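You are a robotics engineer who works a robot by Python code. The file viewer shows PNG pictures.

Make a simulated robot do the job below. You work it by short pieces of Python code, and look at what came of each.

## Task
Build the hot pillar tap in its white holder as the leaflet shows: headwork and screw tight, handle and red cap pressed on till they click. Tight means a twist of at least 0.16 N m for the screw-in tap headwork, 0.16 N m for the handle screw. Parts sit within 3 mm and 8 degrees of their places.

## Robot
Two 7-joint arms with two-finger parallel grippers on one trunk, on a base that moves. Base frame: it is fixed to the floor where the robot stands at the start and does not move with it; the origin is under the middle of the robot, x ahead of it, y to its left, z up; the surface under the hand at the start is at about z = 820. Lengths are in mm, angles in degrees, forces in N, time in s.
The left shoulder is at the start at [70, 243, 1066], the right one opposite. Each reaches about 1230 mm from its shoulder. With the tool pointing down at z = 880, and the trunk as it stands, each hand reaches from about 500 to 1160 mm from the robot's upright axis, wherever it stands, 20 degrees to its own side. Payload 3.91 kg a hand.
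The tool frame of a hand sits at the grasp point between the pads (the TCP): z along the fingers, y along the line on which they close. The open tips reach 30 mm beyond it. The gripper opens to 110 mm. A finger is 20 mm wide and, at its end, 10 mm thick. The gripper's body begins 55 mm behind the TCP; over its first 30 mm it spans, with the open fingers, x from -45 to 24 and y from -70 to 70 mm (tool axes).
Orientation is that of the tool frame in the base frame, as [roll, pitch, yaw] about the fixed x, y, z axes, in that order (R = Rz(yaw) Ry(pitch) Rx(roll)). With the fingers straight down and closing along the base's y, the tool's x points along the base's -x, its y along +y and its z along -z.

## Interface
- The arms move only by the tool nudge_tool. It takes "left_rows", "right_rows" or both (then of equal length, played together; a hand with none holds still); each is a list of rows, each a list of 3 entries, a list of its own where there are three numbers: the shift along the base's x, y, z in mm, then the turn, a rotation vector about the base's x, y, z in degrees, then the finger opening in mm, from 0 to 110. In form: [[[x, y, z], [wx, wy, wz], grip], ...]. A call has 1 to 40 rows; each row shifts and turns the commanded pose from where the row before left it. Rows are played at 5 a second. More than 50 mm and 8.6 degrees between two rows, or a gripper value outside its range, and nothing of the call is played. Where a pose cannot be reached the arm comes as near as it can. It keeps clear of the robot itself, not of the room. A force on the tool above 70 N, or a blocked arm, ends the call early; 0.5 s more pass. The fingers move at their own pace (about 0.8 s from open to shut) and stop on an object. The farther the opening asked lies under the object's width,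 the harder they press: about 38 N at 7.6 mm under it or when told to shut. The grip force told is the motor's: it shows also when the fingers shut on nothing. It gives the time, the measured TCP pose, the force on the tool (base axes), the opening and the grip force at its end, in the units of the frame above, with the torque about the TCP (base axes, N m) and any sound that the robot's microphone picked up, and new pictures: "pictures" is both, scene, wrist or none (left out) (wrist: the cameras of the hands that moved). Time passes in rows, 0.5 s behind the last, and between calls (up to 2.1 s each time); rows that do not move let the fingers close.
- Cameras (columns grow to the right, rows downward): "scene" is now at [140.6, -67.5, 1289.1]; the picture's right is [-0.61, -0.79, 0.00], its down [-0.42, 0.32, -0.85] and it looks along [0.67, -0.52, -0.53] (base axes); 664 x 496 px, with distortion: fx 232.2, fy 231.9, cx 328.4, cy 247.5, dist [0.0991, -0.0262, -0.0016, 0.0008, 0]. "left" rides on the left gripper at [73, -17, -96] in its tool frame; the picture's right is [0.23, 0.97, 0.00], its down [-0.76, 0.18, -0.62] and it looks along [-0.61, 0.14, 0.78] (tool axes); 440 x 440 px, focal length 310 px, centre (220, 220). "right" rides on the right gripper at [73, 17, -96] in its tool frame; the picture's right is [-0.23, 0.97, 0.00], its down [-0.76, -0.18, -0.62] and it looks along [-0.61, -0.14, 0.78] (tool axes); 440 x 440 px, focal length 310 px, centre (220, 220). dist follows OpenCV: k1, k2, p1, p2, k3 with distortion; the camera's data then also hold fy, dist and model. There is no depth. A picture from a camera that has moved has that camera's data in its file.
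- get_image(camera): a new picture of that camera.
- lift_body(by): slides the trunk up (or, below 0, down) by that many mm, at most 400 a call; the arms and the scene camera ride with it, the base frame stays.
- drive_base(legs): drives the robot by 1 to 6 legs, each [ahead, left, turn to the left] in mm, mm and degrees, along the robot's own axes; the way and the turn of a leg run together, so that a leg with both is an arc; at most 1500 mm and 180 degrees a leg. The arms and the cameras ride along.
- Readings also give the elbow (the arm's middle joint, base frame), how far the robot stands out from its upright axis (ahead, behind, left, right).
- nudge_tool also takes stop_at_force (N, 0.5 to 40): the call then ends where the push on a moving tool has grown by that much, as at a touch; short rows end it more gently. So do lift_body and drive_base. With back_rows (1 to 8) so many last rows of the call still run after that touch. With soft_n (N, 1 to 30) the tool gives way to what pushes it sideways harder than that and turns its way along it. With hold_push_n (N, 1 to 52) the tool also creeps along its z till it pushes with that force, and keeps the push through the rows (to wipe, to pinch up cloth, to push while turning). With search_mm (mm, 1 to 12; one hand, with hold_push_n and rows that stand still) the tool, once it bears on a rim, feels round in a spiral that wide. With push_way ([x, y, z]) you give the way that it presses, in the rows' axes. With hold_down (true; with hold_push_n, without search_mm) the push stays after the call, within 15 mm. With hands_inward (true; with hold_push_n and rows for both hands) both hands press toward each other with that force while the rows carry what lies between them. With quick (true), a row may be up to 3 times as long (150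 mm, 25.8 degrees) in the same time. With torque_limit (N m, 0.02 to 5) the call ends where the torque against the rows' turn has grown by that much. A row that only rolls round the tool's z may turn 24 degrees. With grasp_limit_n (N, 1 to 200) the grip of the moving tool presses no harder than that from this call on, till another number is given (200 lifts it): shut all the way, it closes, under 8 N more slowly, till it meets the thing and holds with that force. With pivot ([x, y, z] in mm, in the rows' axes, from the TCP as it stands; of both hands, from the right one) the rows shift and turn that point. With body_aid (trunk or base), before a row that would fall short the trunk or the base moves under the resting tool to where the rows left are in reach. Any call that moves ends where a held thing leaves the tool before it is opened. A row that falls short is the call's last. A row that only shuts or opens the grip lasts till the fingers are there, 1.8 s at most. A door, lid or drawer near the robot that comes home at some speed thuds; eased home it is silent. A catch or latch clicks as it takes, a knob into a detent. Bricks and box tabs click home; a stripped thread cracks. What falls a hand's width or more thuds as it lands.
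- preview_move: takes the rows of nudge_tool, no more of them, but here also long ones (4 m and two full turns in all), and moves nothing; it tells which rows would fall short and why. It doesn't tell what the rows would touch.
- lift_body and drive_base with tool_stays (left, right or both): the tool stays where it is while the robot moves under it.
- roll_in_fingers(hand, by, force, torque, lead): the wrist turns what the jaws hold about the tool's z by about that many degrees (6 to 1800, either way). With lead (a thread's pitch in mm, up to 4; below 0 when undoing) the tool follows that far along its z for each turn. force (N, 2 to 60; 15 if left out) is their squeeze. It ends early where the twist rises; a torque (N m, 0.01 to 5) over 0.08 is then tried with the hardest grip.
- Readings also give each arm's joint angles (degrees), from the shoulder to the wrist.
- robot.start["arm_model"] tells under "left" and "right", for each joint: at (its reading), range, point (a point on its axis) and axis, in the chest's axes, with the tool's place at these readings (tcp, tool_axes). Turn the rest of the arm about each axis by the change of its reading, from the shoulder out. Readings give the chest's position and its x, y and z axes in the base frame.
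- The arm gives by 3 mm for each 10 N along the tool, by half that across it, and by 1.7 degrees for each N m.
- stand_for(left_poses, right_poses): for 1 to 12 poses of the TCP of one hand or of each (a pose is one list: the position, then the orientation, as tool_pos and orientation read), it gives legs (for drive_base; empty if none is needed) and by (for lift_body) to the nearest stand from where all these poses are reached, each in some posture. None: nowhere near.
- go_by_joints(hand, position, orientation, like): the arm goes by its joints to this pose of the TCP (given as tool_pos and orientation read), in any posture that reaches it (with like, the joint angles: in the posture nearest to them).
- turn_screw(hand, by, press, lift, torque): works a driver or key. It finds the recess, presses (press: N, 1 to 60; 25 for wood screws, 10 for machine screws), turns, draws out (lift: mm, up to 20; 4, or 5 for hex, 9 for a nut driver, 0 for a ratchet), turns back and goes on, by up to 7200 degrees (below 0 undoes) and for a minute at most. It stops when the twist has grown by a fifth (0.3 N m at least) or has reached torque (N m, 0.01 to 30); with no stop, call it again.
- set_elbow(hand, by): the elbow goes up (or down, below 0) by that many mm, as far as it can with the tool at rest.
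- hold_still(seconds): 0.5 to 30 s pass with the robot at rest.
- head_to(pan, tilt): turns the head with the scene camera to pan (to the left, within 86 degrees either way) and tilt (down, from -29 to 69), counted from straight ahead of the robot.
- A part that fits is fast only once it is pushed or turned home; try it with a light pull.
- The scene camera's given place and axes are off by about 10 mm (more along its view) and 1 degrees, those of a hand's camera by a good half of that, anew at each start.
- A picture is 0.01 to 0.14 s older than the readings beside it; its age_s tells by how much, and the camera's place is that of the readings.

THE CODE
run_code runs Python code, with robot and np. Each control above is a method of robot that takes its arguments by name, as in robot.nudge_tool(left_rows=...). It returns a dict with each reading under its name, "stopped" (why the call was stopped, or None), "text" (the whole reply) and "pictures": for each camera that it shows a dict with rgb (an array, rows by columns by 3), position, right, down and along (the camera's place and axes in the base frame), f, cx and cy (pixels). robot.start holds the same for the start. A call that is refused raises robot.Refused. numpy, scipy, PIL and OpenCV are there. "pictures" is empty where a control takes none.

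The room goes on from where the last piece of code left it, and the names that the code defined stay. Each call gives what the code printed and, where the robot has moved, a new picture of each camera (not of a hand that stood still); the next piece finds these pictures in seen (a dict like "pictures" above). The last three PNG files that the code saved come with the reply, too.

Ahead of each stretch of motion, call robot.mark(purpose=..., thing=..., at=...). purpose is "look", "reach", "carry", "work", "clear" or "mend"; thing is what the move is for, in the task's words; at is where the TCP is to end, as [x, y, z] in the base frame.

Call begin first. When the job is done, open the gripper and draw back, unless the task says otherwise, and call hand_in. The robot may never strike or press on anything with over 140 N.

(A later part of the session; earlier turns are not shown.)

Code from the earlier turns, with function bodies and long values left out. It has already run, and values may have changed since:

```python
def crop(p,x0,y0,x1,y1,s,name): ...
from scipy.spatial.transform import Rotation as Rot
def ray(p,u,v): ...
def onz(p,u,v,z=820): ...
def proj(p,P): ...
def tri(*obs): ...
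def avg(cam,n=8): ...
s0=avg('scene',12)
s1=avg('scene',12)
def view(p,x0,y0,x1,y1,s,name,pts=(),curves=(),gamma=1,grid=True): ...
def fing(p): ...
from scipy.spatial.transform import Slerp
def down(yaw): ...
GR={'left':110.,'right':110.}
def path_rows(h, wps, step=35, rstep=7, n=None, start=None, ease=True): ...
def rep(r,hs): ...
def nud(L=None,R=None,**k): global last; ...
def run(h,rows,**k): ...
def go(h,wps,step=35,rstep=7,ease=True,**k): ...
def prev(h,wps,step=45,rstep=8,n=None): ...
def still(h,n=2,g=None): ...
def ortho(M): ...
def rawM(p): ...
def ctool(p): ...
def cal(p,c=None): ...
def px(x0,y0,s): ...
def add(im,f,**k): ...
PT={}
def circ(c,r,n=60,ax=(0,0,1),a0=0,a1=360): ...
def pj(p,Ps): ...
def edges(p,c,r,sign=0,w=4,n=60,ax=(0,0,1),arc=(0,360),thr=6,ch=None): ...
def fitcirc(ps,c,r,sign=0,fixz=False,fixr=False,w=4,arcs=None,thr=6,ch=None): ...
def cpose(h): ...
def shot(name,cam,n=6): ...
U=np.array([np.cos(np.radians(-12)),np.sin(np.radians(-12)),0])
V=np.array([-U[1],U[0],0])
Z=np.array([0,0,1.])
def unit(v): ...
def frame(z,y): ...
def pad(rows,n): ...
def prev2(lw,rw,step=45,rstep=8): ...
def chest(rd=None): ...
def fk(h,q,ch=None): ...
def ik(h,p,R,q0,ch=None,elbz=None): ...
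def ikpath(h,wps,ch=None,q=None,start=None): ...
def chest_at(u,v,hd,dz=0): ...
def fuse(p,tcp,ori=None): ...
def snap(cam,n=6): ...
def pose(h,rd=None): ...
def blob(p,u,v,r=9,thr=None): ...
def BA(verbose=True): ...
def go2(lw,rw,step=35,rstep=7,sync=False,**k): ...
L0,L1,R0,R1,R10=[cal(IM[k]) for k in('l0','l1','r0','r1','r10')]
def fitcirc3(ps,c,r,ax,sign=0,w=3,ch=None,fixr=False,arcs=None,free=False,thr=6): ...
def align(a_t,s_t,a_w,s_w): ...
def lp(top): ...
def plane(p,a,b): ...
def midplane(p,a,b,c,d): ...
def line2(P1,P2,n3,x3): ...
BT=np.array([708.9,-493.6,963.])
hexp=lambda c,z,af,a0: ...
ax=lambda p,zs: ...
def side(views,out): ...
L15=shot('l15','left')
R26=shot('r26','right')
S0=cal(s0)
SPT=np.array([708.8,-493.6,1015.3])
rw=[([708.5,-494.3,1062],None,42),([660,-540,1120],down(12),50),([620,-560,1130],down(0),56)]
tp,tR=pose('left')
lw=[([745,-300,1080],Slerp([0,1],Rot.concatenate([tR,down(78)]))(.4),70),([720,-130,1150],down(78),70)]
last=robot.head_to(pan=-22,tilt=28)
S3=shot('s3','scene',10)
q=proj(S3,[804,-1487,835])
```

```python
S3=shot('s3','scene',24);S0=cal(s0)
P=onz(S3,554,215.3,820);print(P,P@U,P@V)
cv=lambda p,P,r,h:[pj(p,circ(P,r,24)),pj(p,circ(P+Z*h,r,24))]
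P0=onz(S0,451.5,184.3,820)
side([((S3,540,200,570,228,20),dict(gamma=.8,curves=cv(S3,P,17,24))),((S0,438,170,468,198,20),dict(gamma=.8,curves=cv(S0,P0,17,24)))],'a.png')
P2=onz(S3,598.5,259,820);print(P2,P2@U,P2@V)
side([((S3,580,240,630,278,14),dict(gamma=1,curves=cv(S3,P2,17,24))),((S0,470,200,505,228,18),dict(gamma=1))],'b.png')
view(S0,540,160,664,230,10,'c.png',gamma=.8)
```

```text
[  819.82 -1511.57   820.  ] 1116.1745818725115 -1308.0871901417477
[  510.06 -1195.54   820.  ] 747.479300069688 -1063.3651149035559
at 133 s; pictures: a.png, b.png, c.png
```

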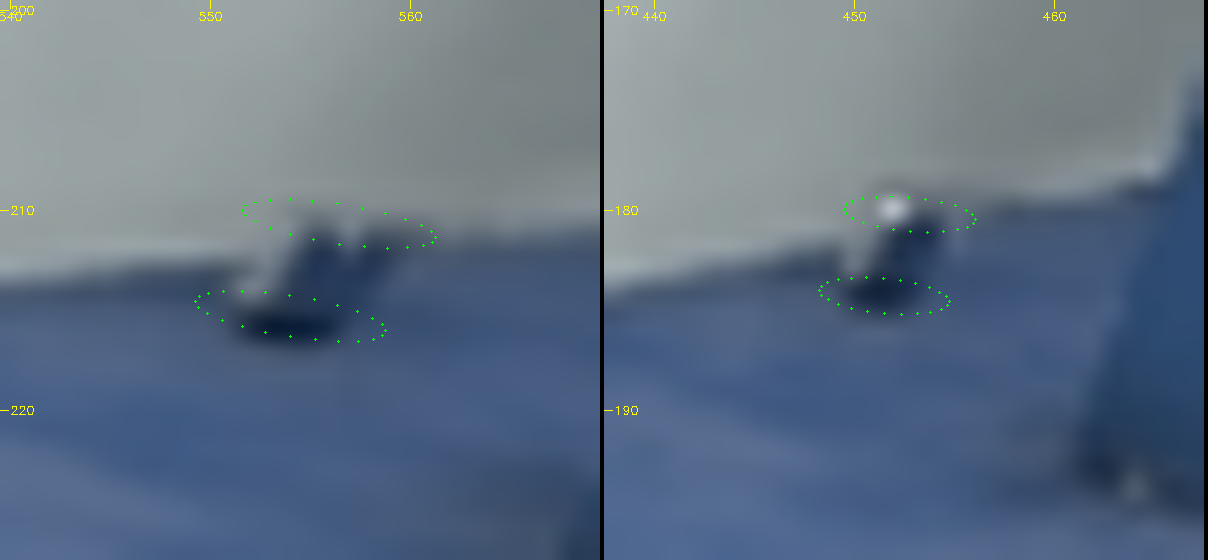

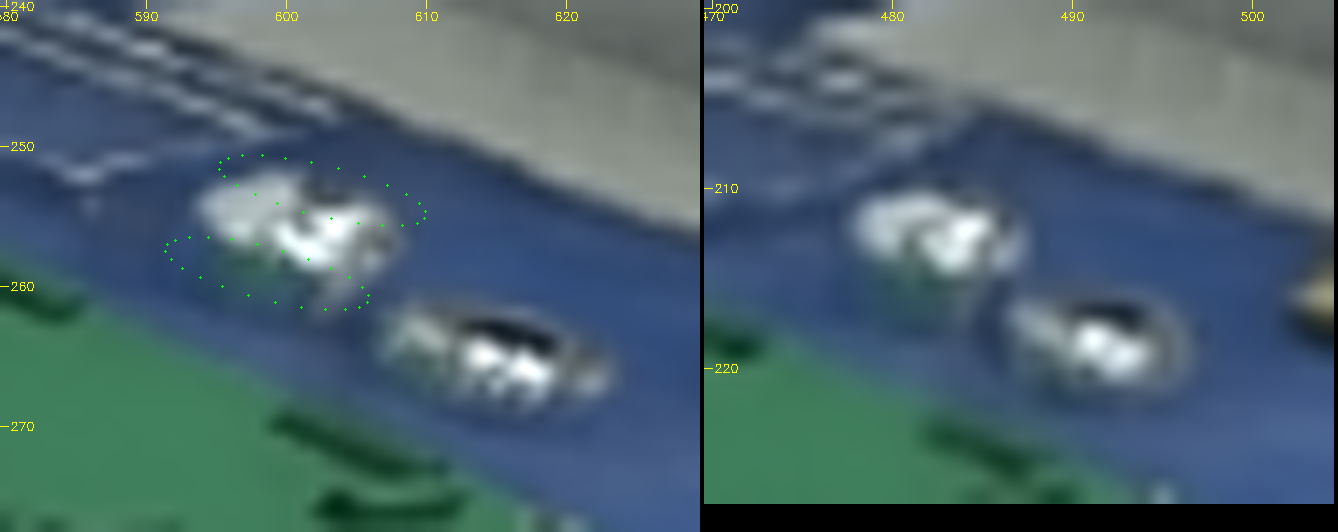

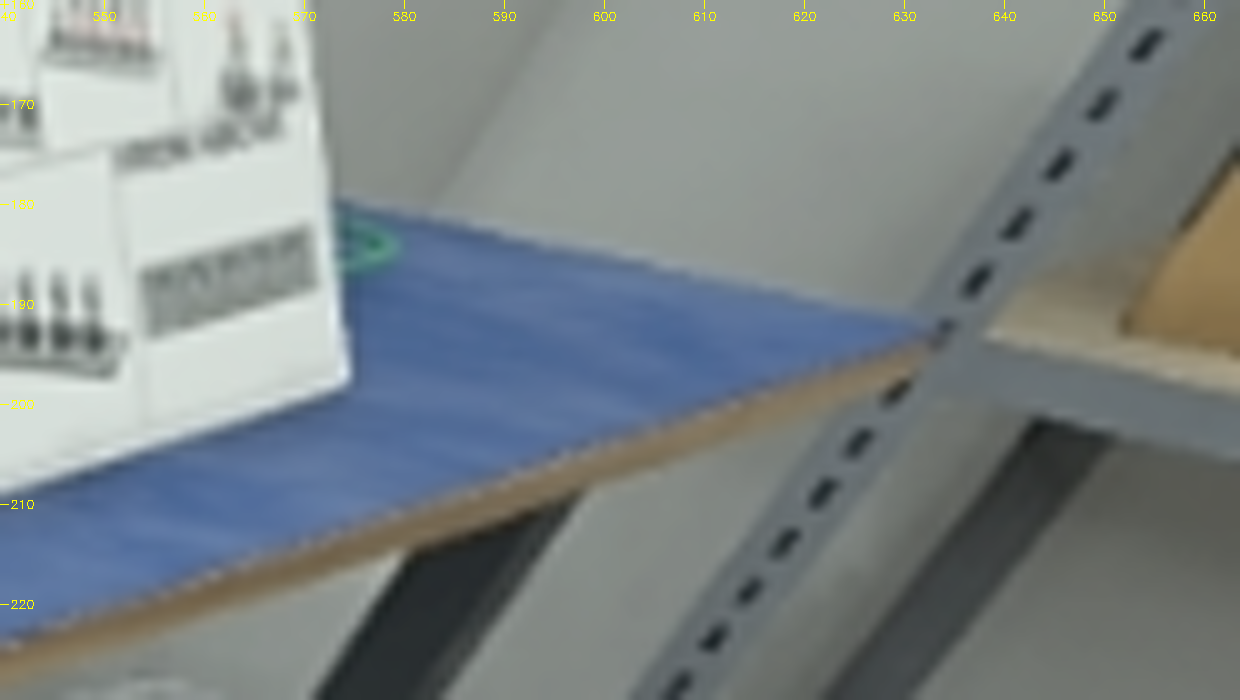

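```python
SH=np.array([510,-1195.5,820]);HD=onz(S3,152,252,832);print(HD,onz(cal(s1),283,221,832),onz(S0,23.5,267.5,832))
for q in((140,246),(300,234),(330,232)):
    P=onz(S3,*q,820);print(P@U,P@V)
view(S3,125,230,265,265,10,'a.png',gamma=.8)
view(S0,0,250,50,285,20,'b.png',gamma=.8)
eul=lambda R:R.as_euler('xyz',degrees=True).tolist()
lp_=[[HD[0],HD[1],860]+eul(down(78)),[HD[0],HD[1],1000]+eul(down(78)),[709,-494,1040]+eul(down(78)),[1115,40,855]+eul(down(78))]
rp_=[[510,-1195,860]+eul(down(-30)),[510,-1195,1000]+eul(down(-30)),[709,-494,1040]+eul(down(0)),[604,-383,864]+eul(down(0)),[515,-626,855]+eul(down(0)),[709,-494,1230]+eul(down(0))]
print(robot.stand_for(left_poses=lp_,right_poses=rp_)['text'])
for (u,v,hd) in((150,-100,-12),(120,-80,-12)):
    c,C,Rz=chest_at(u,v,hd);print(u,v,hd)
    for h,ps in(('left',lp_),('right',rp_)):
        for p in ps:
            q,e=ik(h,np.array(p[:3]),Rot.from_euler('xyz',p[3:],degrees=True),np.array(last[h+'_joint angles']),(c,C));print(h,np.round(p[:3]),q.round(0),round(e,1))
```

```text
[1152.83  275.83  832.  ] [1158.46  272.43  832.  ] [1168.11  276.14  832.  ]
1154.3085558048062 589.3392545820999
1153.5840038976469 -46.768407682178314
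1149.0832823350786 -186.58089817692448
legs: [[225.0, -225.0, 0.0], [0.0, 0.0, -30.0]]
by: 100.0
150 -100 -12
left [1153.  276.  860.] [  95.   54. -102.   64.  -84.   85.  -80.] 0.0
left [1153.  276. 1000.] [ 103.   52. -100.   62.  -83.   95.  -81.] 0.0
left [ 709 -494 1040] [108.   6. -92.  94. -72.  88.  -3.] 0.0
left [1115   40  855] [  95.   44. -101.   75.  -84.   84.  -59.] 0.0
right [  510 -1195   860] [-24.  97.  12.  71. 100. -81.   0.] 0.0
right [  510 -1195  1000] [-14. 101.  13.  69. 100. -92.  -0.] 0.0
right [ 709 -494 1040] [-34. 138.  39. 119. 122. -69.  40.] 0.0
right [ 604 -383  864] [-48. 143.  41. 136. 101. -54.  70.] 0.0
right [ 515 -626  855] [-25. 103.  16. 138.  91. -75.  41.] 0.0
right [ 709 -494 1230] [-24. 140.  43. 108. 135. -84.  33.] 0.0
120 -80 -12
left [1153.  276.  860.] [  95.   49. -101.   59.  -83.   85.  -81.] 0.0
left [1153.  276. 1000.] [ 103.   48. -100.   57.  -83.   95.  -82.] 0.0
left [ 709 -494 1040] [108.   3. -93.  88. -72.  89.  -6.] 0.0
left [1115   40  855] [  95.   40. -101.   70.  -84.   84.  -61.] 0.0
right [  510 -1195   860] [-38. 104.  17.  63. 110. -76.  -4.] 0.0
right [  510 -1195  1000] [-27. 107.  17.  61. 108. -88.  -5.] 0.0
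right [ 709 -494 1040] [-36. 137.  39. 115. 122. -70.  37.] 0.0
right [ 604 -383  864] [-48. 142.  40. 133. 102. -54.  64.] 0.0
right [ 515 -626  855] [-26. 105.  17. 134.  93. -73.  37.] 0.0
right [ 709 -494 1230] [-26. 140.  43. 104. 134. -84.  30.] 0.0
at 133 s; pictures: scene, a.png, b.png
```

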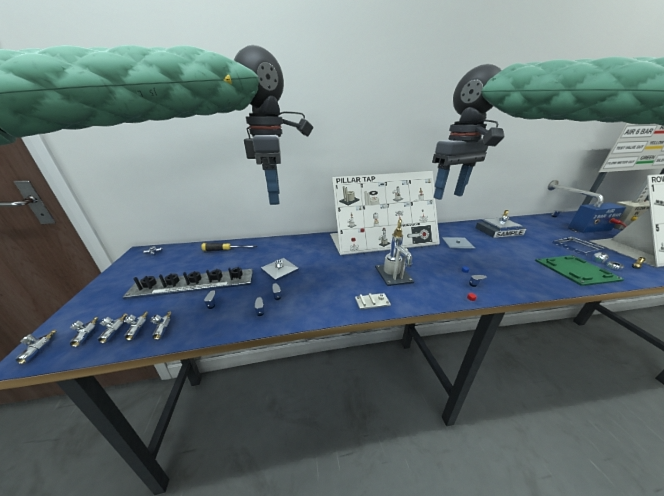

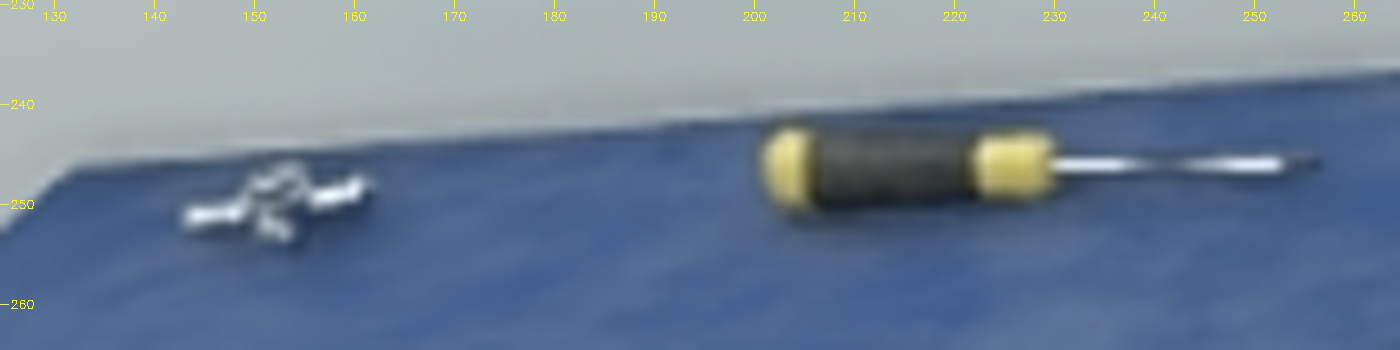

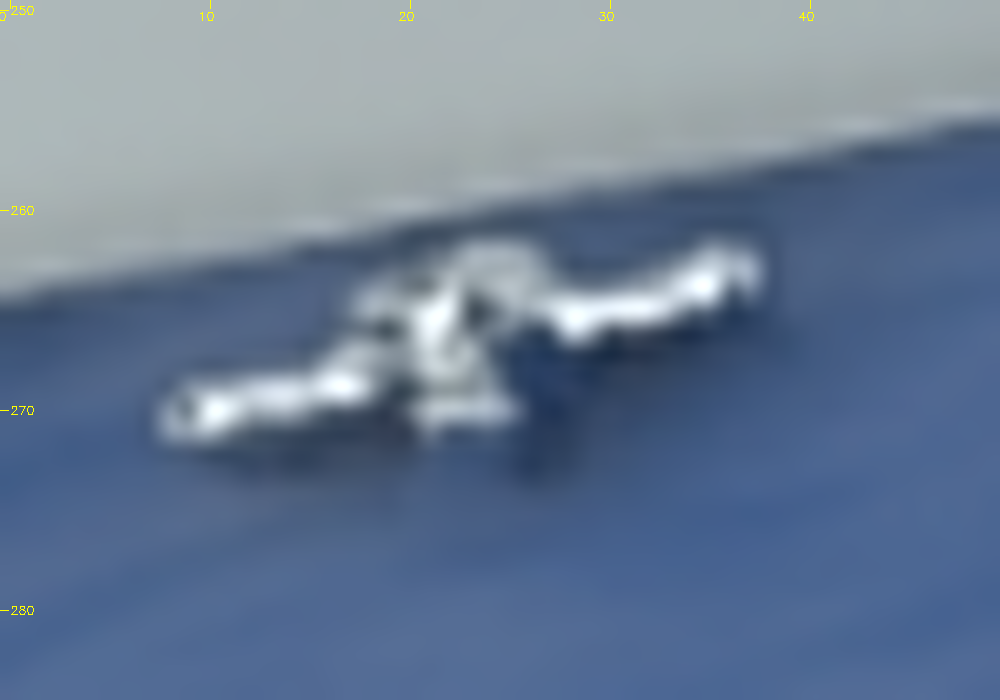

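```python
D=130*U-50*V-np.array([-3.2,0,0]);hd=-10
d=Rot.from_euler('z',-hd/2,degrees=True).apply(D)
robot.mark(purpose='reach',thing='chrome shroud',at=[510,-1195,858])
last=robot.drive_base(legs=[[float(d[0]),float(d[1]),hd]]);rep(last,['left','right']);print(last['robot x, y, heading'],130*U-50*V)
rw=[([545,-1080,1040],down(-8),56),([SH[0],SH[1],950],down(-12),54)]
prev('right',rw+[([SH[0],SH[1],855],)]);ikpath('right',rw+[([SH[0],SH[1],855],)])
prev('left',[([1000,100,1080],down(20)),([1156,275,950],down(-30)),([1156,275,855],)])
R27=shot('r27','right');L16=shot('l16','left');S4=shot('s4','scene')
view(L16,0,0,440,310,3,'a.png',pts=[proj(L16,P) for P in list(PT.values())+[SPT]])
view(R27,0,0,440,310,3,'b.png',pts=[proj(R27,P) for P in list(PT.values())+[SPT]])
```

```text
left pos [804.1, -327.6, 1152.6] ori [-179.8, 0.1, -112.2] F [-0.1, 0.5, 0.6] T [0.0, -0.01, -0.01] open 70.5 gf 0.2 
   q [112.3, 15.2, -88.0, 90.2, -68.9, 97.2, -25.3] elbow [733.1, 171.0, 1270.1]
right pos [630.8, -732.1, 1132.7] ori [-179.8, 0.4, 169.8] F [-1.5, 0.2, 0.2] T [0.01, 0.01, -0.02] open 56.0 gf 0.1 
   q [-10.8, 112.6, 23.8, 107.9, 114.1, -93.5, 25.7] elbow [132.2, -823.8, 1276.4]
  t 135.2 stopped None []
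[118.8, -74.7, -10.1] [116.76 -75.94   0.  ]
14 rows: every row is in reach
   [  545. -1080.  1040.] [ -9.  99.  15.  75.  97. -98. -14.] err 0.0 elbow [ 102. -859. 1156.]
   [  510. -1196.   950.] [-27. 102.  16.  58. 105. -87. -26.] err 0.0 elbow [ 139. -860. 1160.]
   [  510. -1196.   855.] [-36. 101.  17.  59. 108. -78. -26.] err 0.0 elbow [ 147. -863. 1138.]
19 rows: left hand would fall short: row 16, 17 (row 16: joint 7 at its end (1 is at the shoulder); short by 7.0 mm and 1.0 degrees; another posture of the arm reaches the last pose; with body_aid the robot looks for a place from which the rows are in reach)
r27 tcp [ 630.65 -732.76 1131.79] [-179.76    0.36  169.82]
l16 tcp [ 804.3  -327.28 1152.65] [-179.78    0.06 -112.21]
at 135 s; pictures: scene, right, left, a.png, b.png
```

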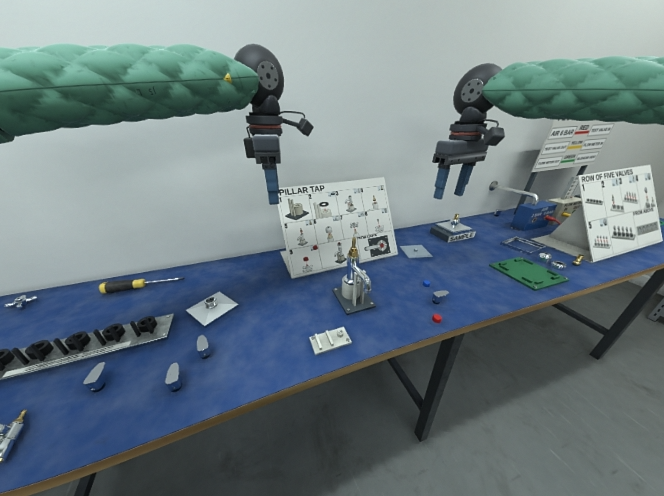

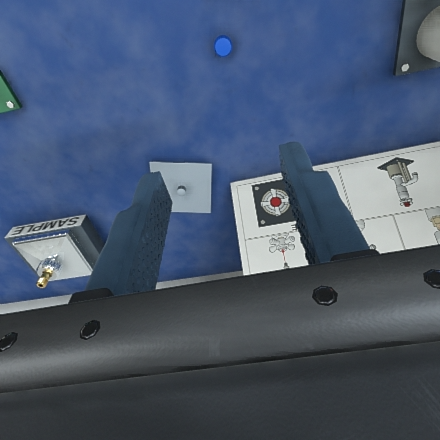

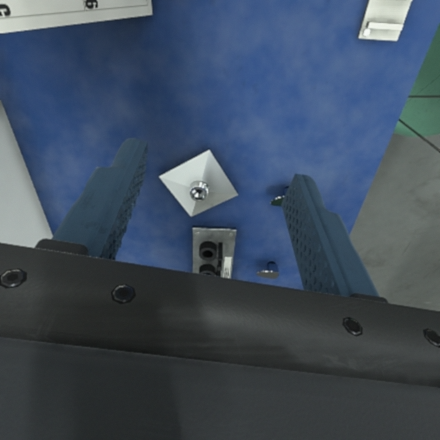

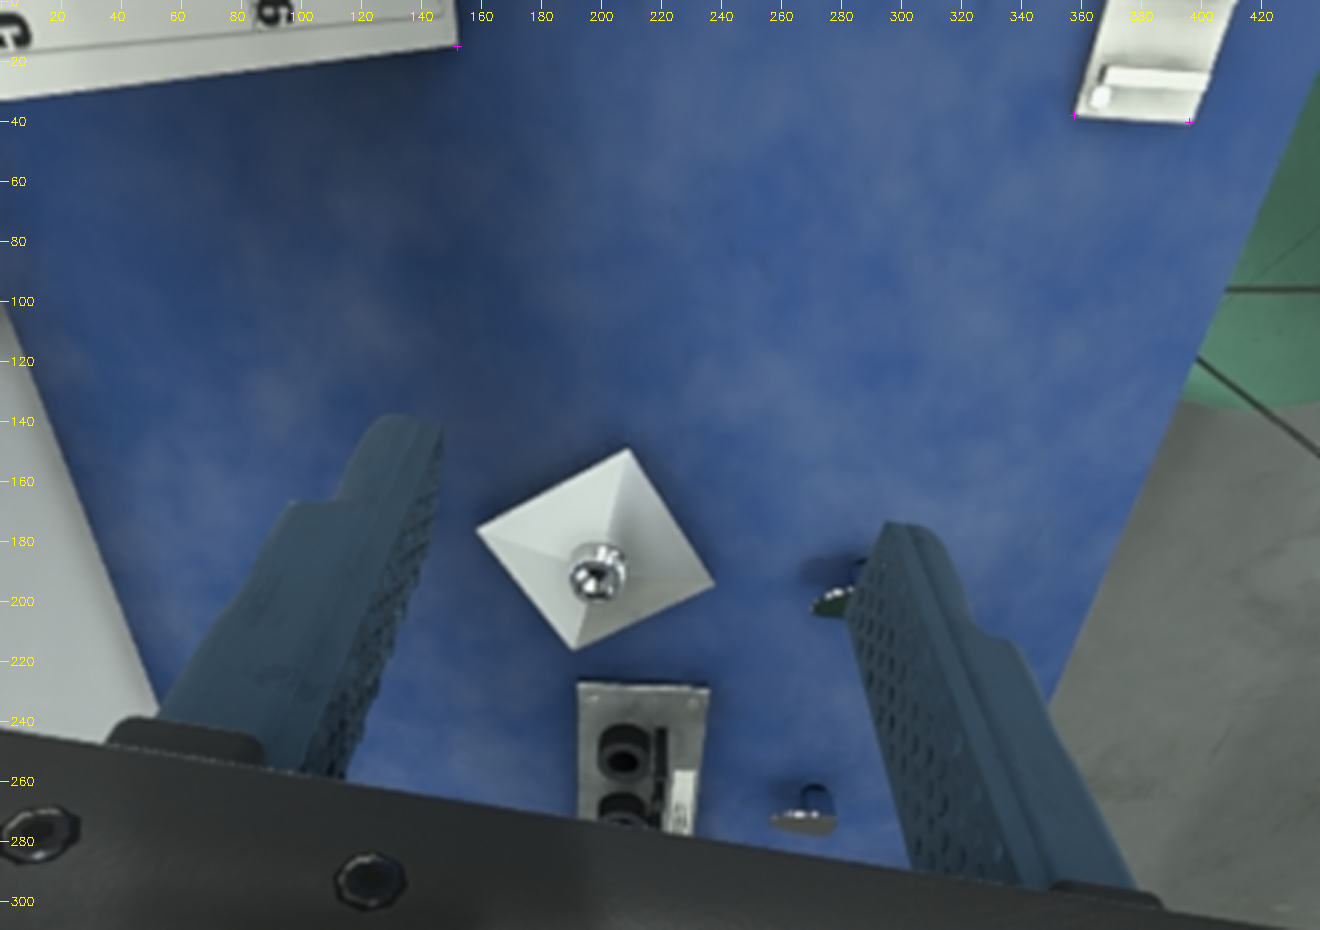

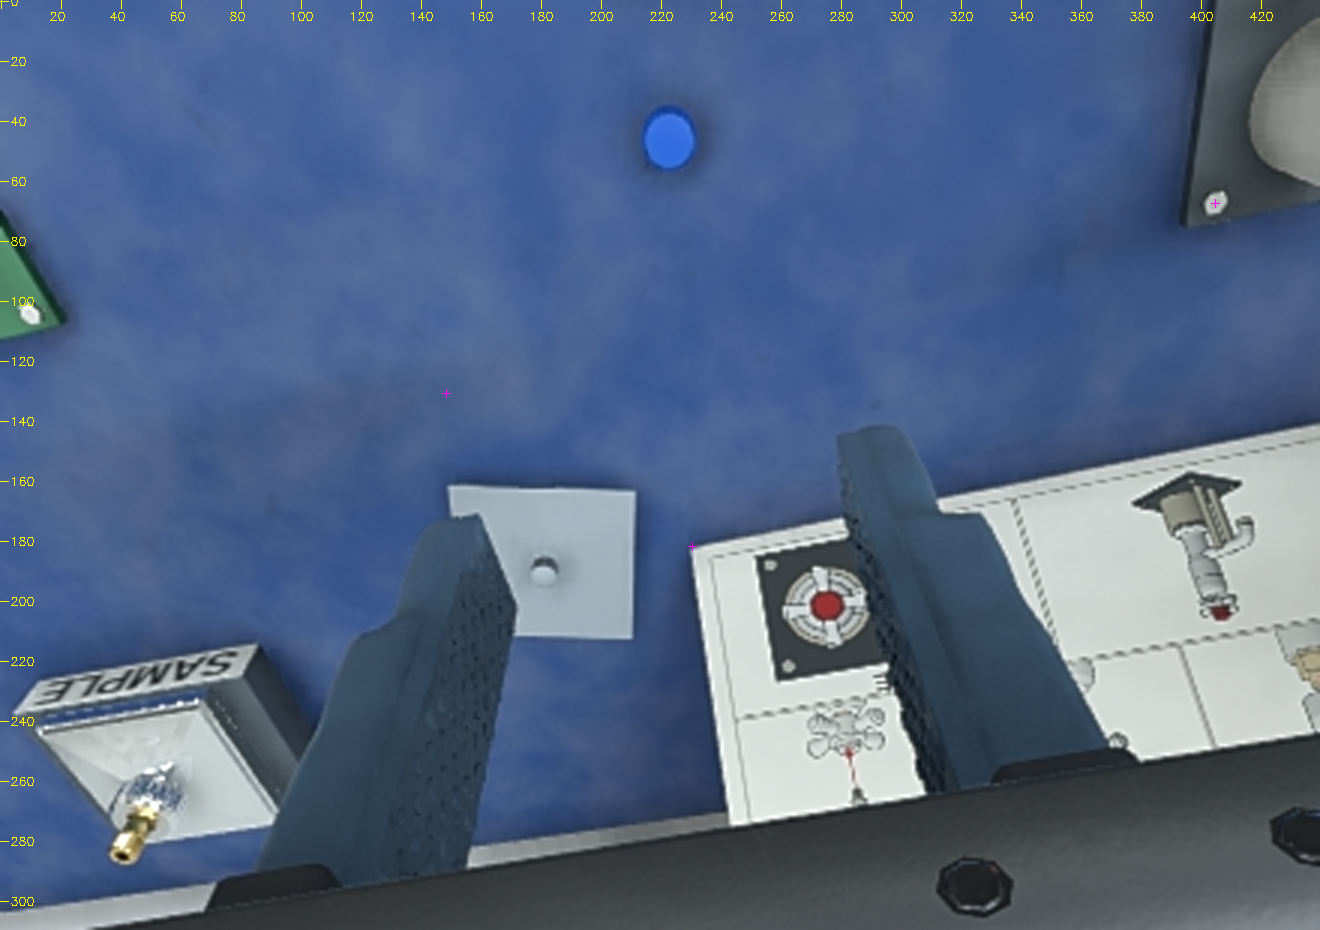

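```python
for q in((1,101),(52,235)): P=onz(L16,*q,820);print('wall',P@U,P@V)
print(tri((S4,20.5,301),(S3,152,250.5),(S0,22,266.5)),tri((S4,546.5,256.5),(S3,601,255.5),(S0,482.8,212.5)))
hh=1020*U+500*V+Z*965
lw=[([900,-60,1110],down(45),72),(hh,down(8),74)]
rw=[([545,-1080,1040],down(-10),56),([SH[0],SH[1]+3,925],down(-12),54)]
_=prev2(lw,rw)
if 'every row' in _['text']:
    robot.mark(purpose='reach',thing='chrome shroud (right hand) and cross handle (left hand)',at=[510,-1195,858])
    go2(lw,rw,sync=True,step=40)
    R28=shot('r28','right');L17=shot('l17','left')
    view(R28,100,20,340,220,5,'a.png',gamma=.8,curves=cv(R28,SH,17,24))
    view(L17,140,100,300,260,7,'b.png',gamma=.8)
```

```text
wall 1152.6786700940606 -74.4682681547901
wall 1152.5327201617097 172.6601845890147
(array([1172.5 ,  279.44,  831.86]), [0.4, 2.7, 2.2]) (array([  491.24, -1136.95,   858.09]), [0.5, 1.3, 0.9])
16 12 rows: every row is in reach
left pos [1103.1, 275.1, 964.7] ori [-179.9, 0.1, -171.9] F [0.1, 1.0, -0.1] T [-0.04, -0.01, -0.02] open 73.6 gf 0.1 
   q [97.9, 53.5, -92.1, 73.4, -86.7, 94.7, -141.8] elbow [645.3, 496.5, 1112.2]
right pos [511.6, -1193.5, 922.5] ori [-179.9, 0.0, 167.9] F [0.0, 0.2, 0.5] T [-0.02, -0.02, -0.02] open 53.1 gf 0.0 
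   q [-23.4, 100.0, 14.0, 60.5, 102.8, -85.7, -24.7] elbow [127.8, -860.9, 1145.4]
  t 140.3 stopped None ["left joints allow a turn about the tool's z of: [30.0, -310.0]", "right joints allow a turn about the tool's z of: [200.0, -140.0]"]
r28 tcp [  511.37 -1193.72   922.  ] [-179.9    -0.1   167.91]
l17 tcp [1103.21  274.62  964.54] [-179.88    0.04 -171.96]
at 140 s; pictures: scene, right, left, a.png, b.png
```

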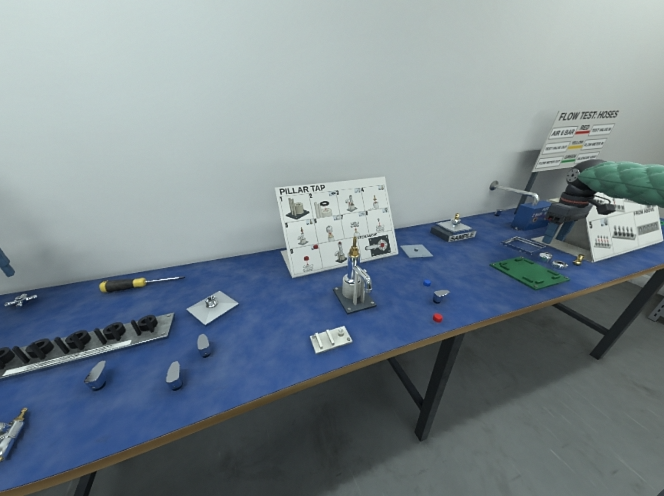

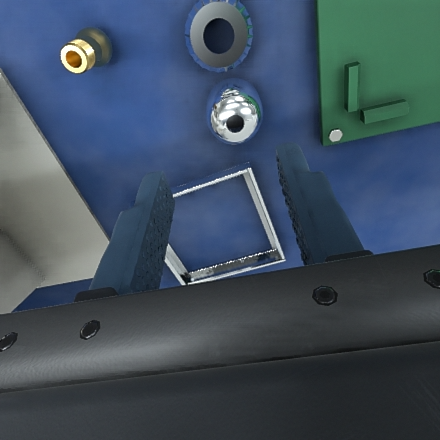

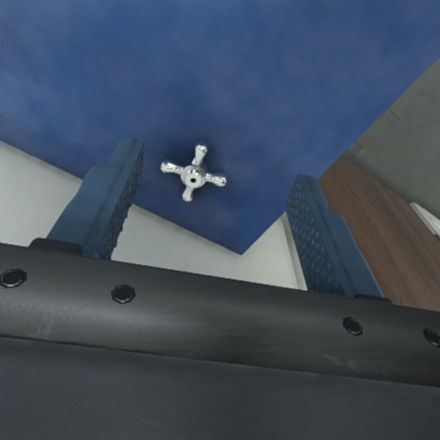

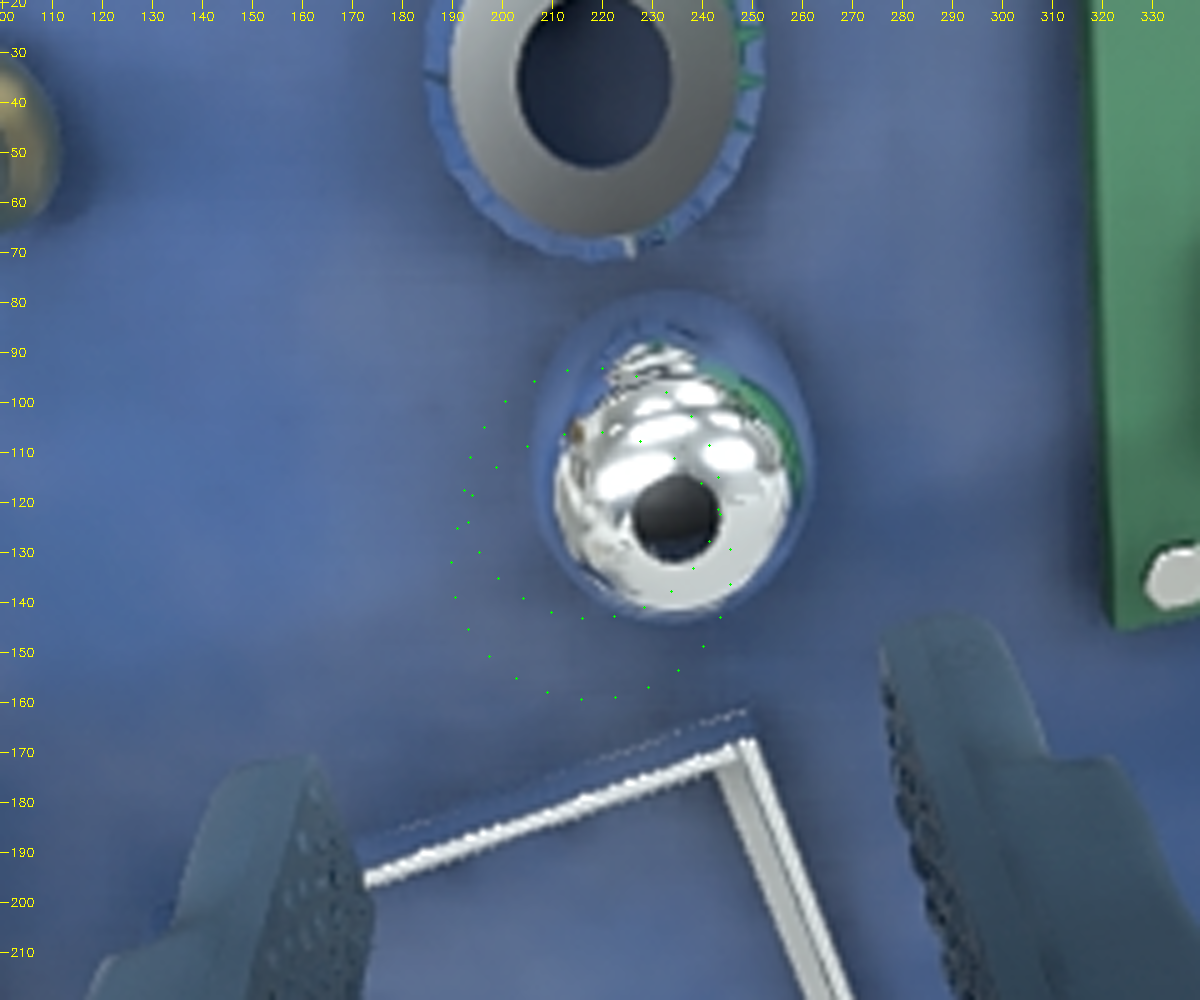

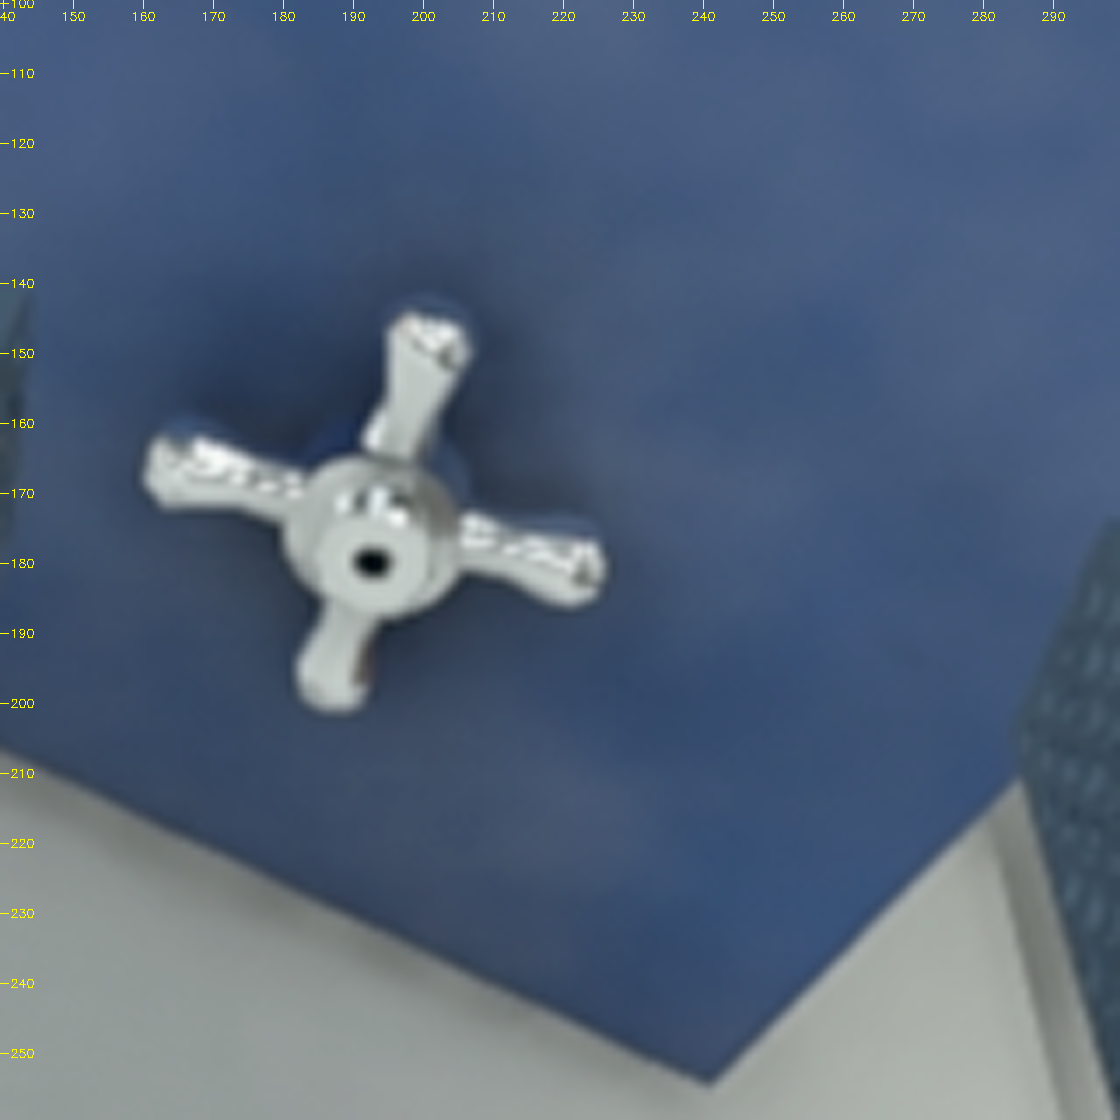

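```python
e=onz(R28,233.3,77.5,820);o=R28['position'];dirv=unit([e[0]-o[0],e[1]-o[1],0])
print('base near edge',e,'centre if r=17',e+17*dirv)
for z in (846,849,852): print(z,onz(R28,234.7,123,z),np.linalg.norm(onz(R28,206.5,115,z-12)-onz(R28,262.5,114,z-12)))
f=px(140,100,7)
for q in((0,745),(708,1085)): P=onz(L17,*f(*q),820);print('wall',P@U,P@V)
for z in (829,832,835):
    K=np.array([onz(L17,*f(*q),z) for q in((430,335),(188,462),(333,678),(566,560))]);c=K.mean(0)
    print(z,c,c@U,[round(np.degrees(np.arctan2(*(k-c)[1::-1])),1) for k in K],np.linalg.norm(K-c,axis=1))
    print('  span',np.linalg.norm(onz(L17,*f(143,458),z)-onz(L17,*f(609,572),z)))
for z in (840,843,846,849):print(z,onz(L17,*f(373,563),z),np.linalg.norm(onz(L17,*f(318,550),z)-onz(L17,*f(427,575),z)))
print('hub',onz(L17,*f(374,535),838),np.linalg.norm(onz(L17,*f(283,525),838)-onz(L17,*f(464,548),838)))
view(S4,0,285,45,320,20,'b.png',gamma=.8)
```

```text
base near edge [  490.34 -1175.54   820.  ] centre if r=17 [  506.7  -1180.16   820.  ]
846 [  507.27 -1183.15   846.  ] 34.54021900472008
849 [  506.15 -1182.79   849.  ] 33.99459520813261
852 [  505.02 -1182.42   852.  ] 33.44897141154516
wall 1151.3681877516347 488.6472100642833
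wall 1151.2965418772437 611.7512993448628
829 [1167.61  275.52  829.  ] 1084.8090858396558 [np.float64(-175.3), np.float64(-86.1), np.float64(4.7), np.float64(95.4)] [25.36 24.38 26.02 24.39]
  span 59.97707467185886
832 [1165.87  275.14  832.  ] 1083.1911557799303 [np.float64(-175.3), np.float64(-86.1), np.float64(4.7), np.float64(95.4)] [25.04 24.07 25.7  24.08]
  span 59.22165017827786
835 [1164.14  274.77  835.  ] 1081.5732257202044 [np.float64(-175.3), np.float64(-86.1), np.float64(4.7), np.float64(95.4)] [24.72 23.77 25.37 23.77]
  span 58.4662256846969
840 [1168.03  275.59  840.  ] 13.548669661063027
843 [1166.2  275.2  843. ] 13.36975862144312
846 [1164.38  274.81  846.  ] 13.19084758182313
849 [1162.56  274.41  849.  ] 13.011936542203085
hub [1165.43  274.71  838.  ] 22.100435745460683
at 140 s; pictures: b.png
```

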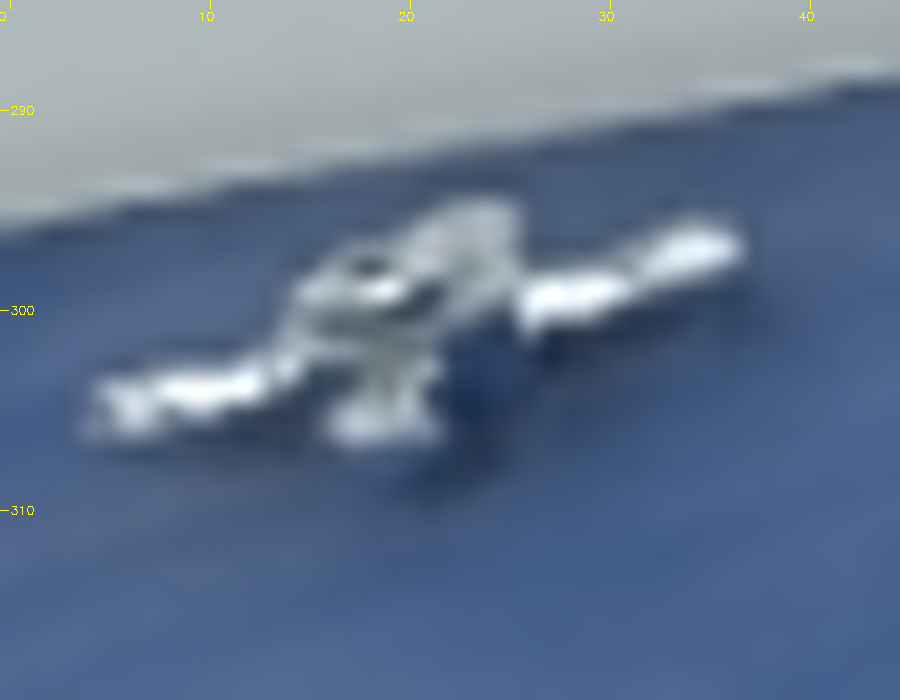

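```python
SH=np.array([506.3,-1182.8,820]);HD=np.array([1166.2,275.2,831])
lean=lambda yaw,a:down(yaw)*Rot.from_euler('y',-a,degrees=True)
Rh=lean(4.7,12);print(Rh.apply([0,0,1]))
assert Rh.apply([0,0,1])[0]>0
go2([(HD-Rh.apply([0,0,80]),Rh,74),(HD-Rh.apply([0,0,48]),Rh,74)],[(SH+Z*75,down(-12),50),(SH+Z*60,down(-12),48)],step=25,sync=True)
R29=shot('r29','right');L18=shot('l18','left')
view(R29,160,90,290,210,8,'a.png',gamma=.8,curves=[pj(R29,circ(SH,17)),pj(R29,circ(SH+Z*16,17)),pj(R29,circ(SH+Z*28.5,5))])
view(L18,150,90,300,220,7,'b.png',gamma=.8,pts=[proj(L18,HD+Z*12)]+[proj(L18,HD+24.5*np.array([np.cos(a),np.sin(a),0])) for a in np.radians(4.7+90*np.arange(4))])
```

```text
[ 0.21  0.02 -0.98]
left pos [1155.3, 274.6, 877.1] ori [179.9, 11.7, -175.4] F [1.0, -0.3, -0.3] T [0.05, -0.03, 0.04] open 73.6 gf 0.0 
   q [91.8, 52.2, -92.5, 71.4, -95.4, 79.2, -145.4] elbow [655.4, 487.2, 1076.4]
right pos [505.7, -1183.3, 879.4] ori [179.9, -0.3, 167.9] F [0.3, -0.5, -0.2] T [-0.04, 0.0, -0.01] open 46.8 gf 0.0 
   q [-22.2, 97.0, 12.7, 63.4, 100.2, -84.2, -23.0] elbow [113.6, -864.0, 1121.6]
  t 142.7 stopped None ["left joints allow a turn about the tool's z of: [20.0, -320.0]", "right joints allow a turn about the tool's z of: [200.0, -140.0]"]
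r29 tcp [  505.25 -1182.97   879.56] [179.9   -0.32 167.87]
l18 tcp [1155.95  274.39  877.13] [ 179.88   11.72 -175.42]
at 143 s; pictures: scene, right, left, a.png, b.png
```

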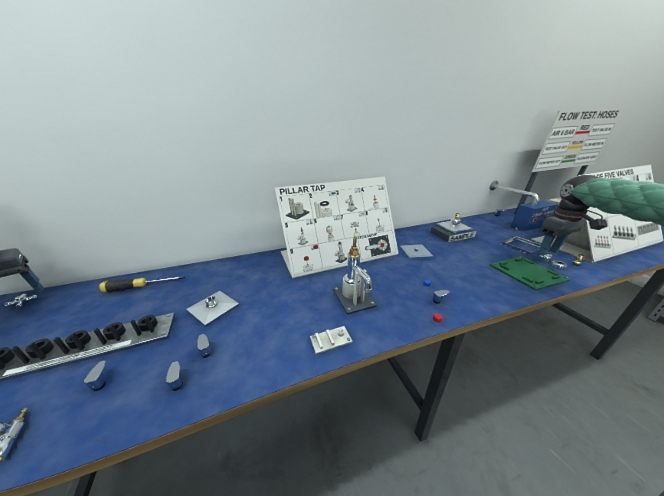

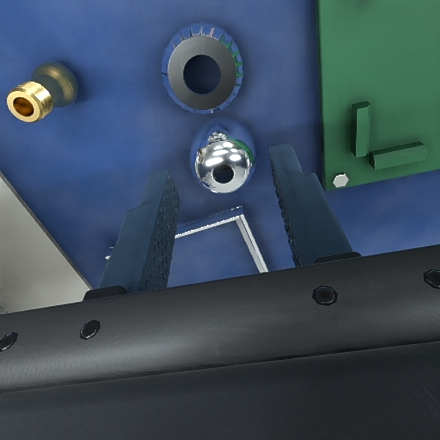

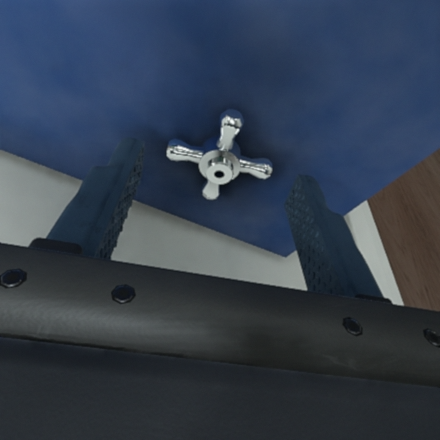

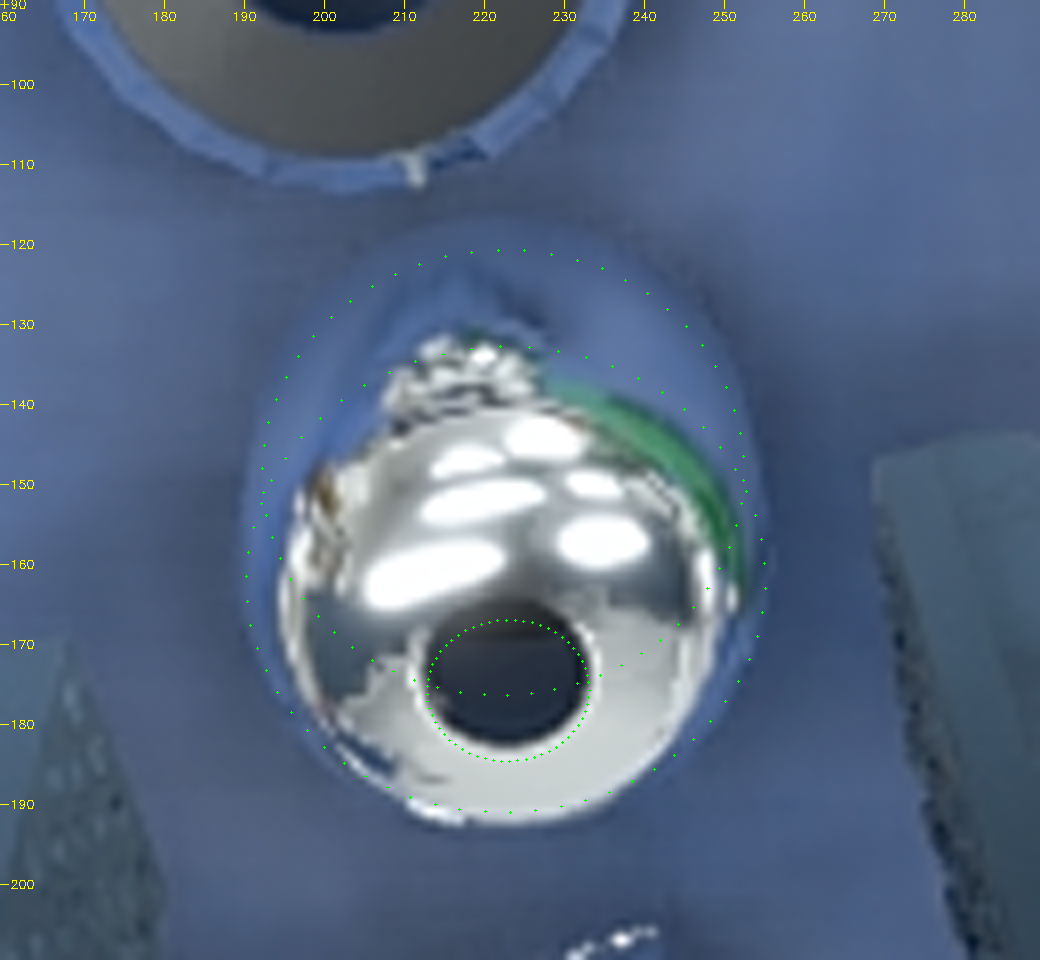

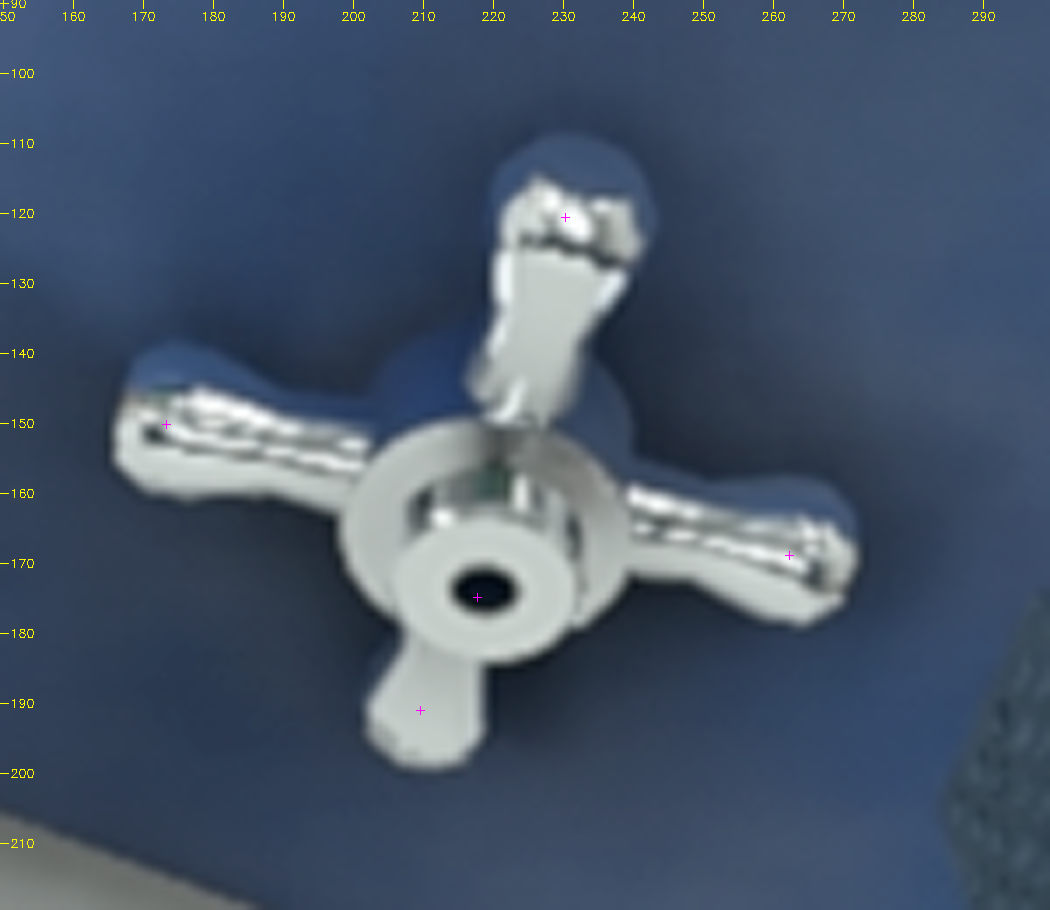

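```python
SH=np.array([505.0,-1182.7,820]);HD=np.array([1165.8,275.7,830.7])
go2([(HD-Rh.apply([0,0,24.5]),Rh,72)],[(SH+Z*35,down(-12),46)],step=12,sync=True)
print(pose('left')[0]-(HD-Rh.apply([0,0,24.5])),pose('right')[0]-SH)
if abs(last['left_wrist_force'][2])<3 and abs(last['right_wrist_force'][2])<3:
    nud(still('left',2,0),still('right',2,31))
R30=shot('r30','right');L19=shot('l19','left')
view(R30,160,110,290,230,8,'a.png',gamma=.8,curves=[pj(R30,circ(SH,17.5)),pj(R30,circ(SH+Z*28.5,5))])
knobs=lambda c,a0:[c+24.5*np.array([np.cos(a),np.sin(a),0]) for a in np.radians(a0+90*np.arange(4))]
view(L19,140,110,300,240,7,'b.png',gamma=.8,pts=pj(L19,[HD+Z*12]+knobs(HD,4.7)))
```

```text
left pos [1162.0, 275.5, 855.8] ori [179.7, 12.4, -175.4] F [-0.4, -0.3, -0.7] T [0.01, 0.0, 0.02] open 73.6 gf 0.1 
   q [90.4, 51.9, -92.7, 70.8, -96.2, 77.2, -145.4] elbow [660.5, 485.4, 1063.1]
right pos [507.5, -1182.4, 855.5] ori [-179.9, 0.1, 167.8] F [-0.1, 0.1, -0.3] T [0.0, 0.03, 0.0] open 46.8 gf 0.0 
   q [-24.4, 96.6, 12.7, 63.8, 100.7, -81.5, -22.9] elbow [112.4, -866.1, 1113.8]
  t 144.0 stopped None ["left joints allow a turn about the tool's z of: [20.0, -320.0]", "right joints allow a turn about the tool's z of: [200.0, -140.0]"]
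[1.51 0.04 1.48] [ 2.42  0.56 35.64]
left pos [1161.8, 276.0, 855.7] ori [179.9, 12.2, -174.8] F [-0.2, 0.6, 0.6] T [0.02, 0.03, -0.04] open 56.7 gf 38.0 
   q [90.3, 51.8, -92.6, 70.6, -96.0, 77.3, -145.2] elbow [660.5, 485.4, 1063.1]
right pos [506.1, -1183.8, 854.9] ori [-179.9, 0.4, 168.0] F [-0.2, 0.0, 0.7] T [0.0, 0.02, -0.03] open 34.2 gf 14.8 
   q [-23.9, 96.2, 12.7, 63.9, 100.3, -81.5, -22.9] elbow [109.3, -865.1, 1111.7]
  t 145.1 stopped None ['left_mean force: [0.02, 0.32, 0.06]', 'right_mean force: [0.11, 0.08, 0.31]', "left joints allow a turn about the tool's z of: [20.0, -320.0]", "right joints allow a turn about the tool's z of: [200.0, -140.0]"]
r30 tcp [  506.12 -1183.47   855.16] [-179.9     0.4   167.99]
l19 tcp [1161.88  275.36  855.9 ] [ 179.95   12.2  -174.88]
at 145 s; pictures: scene, right, left, a.png, b.png
```

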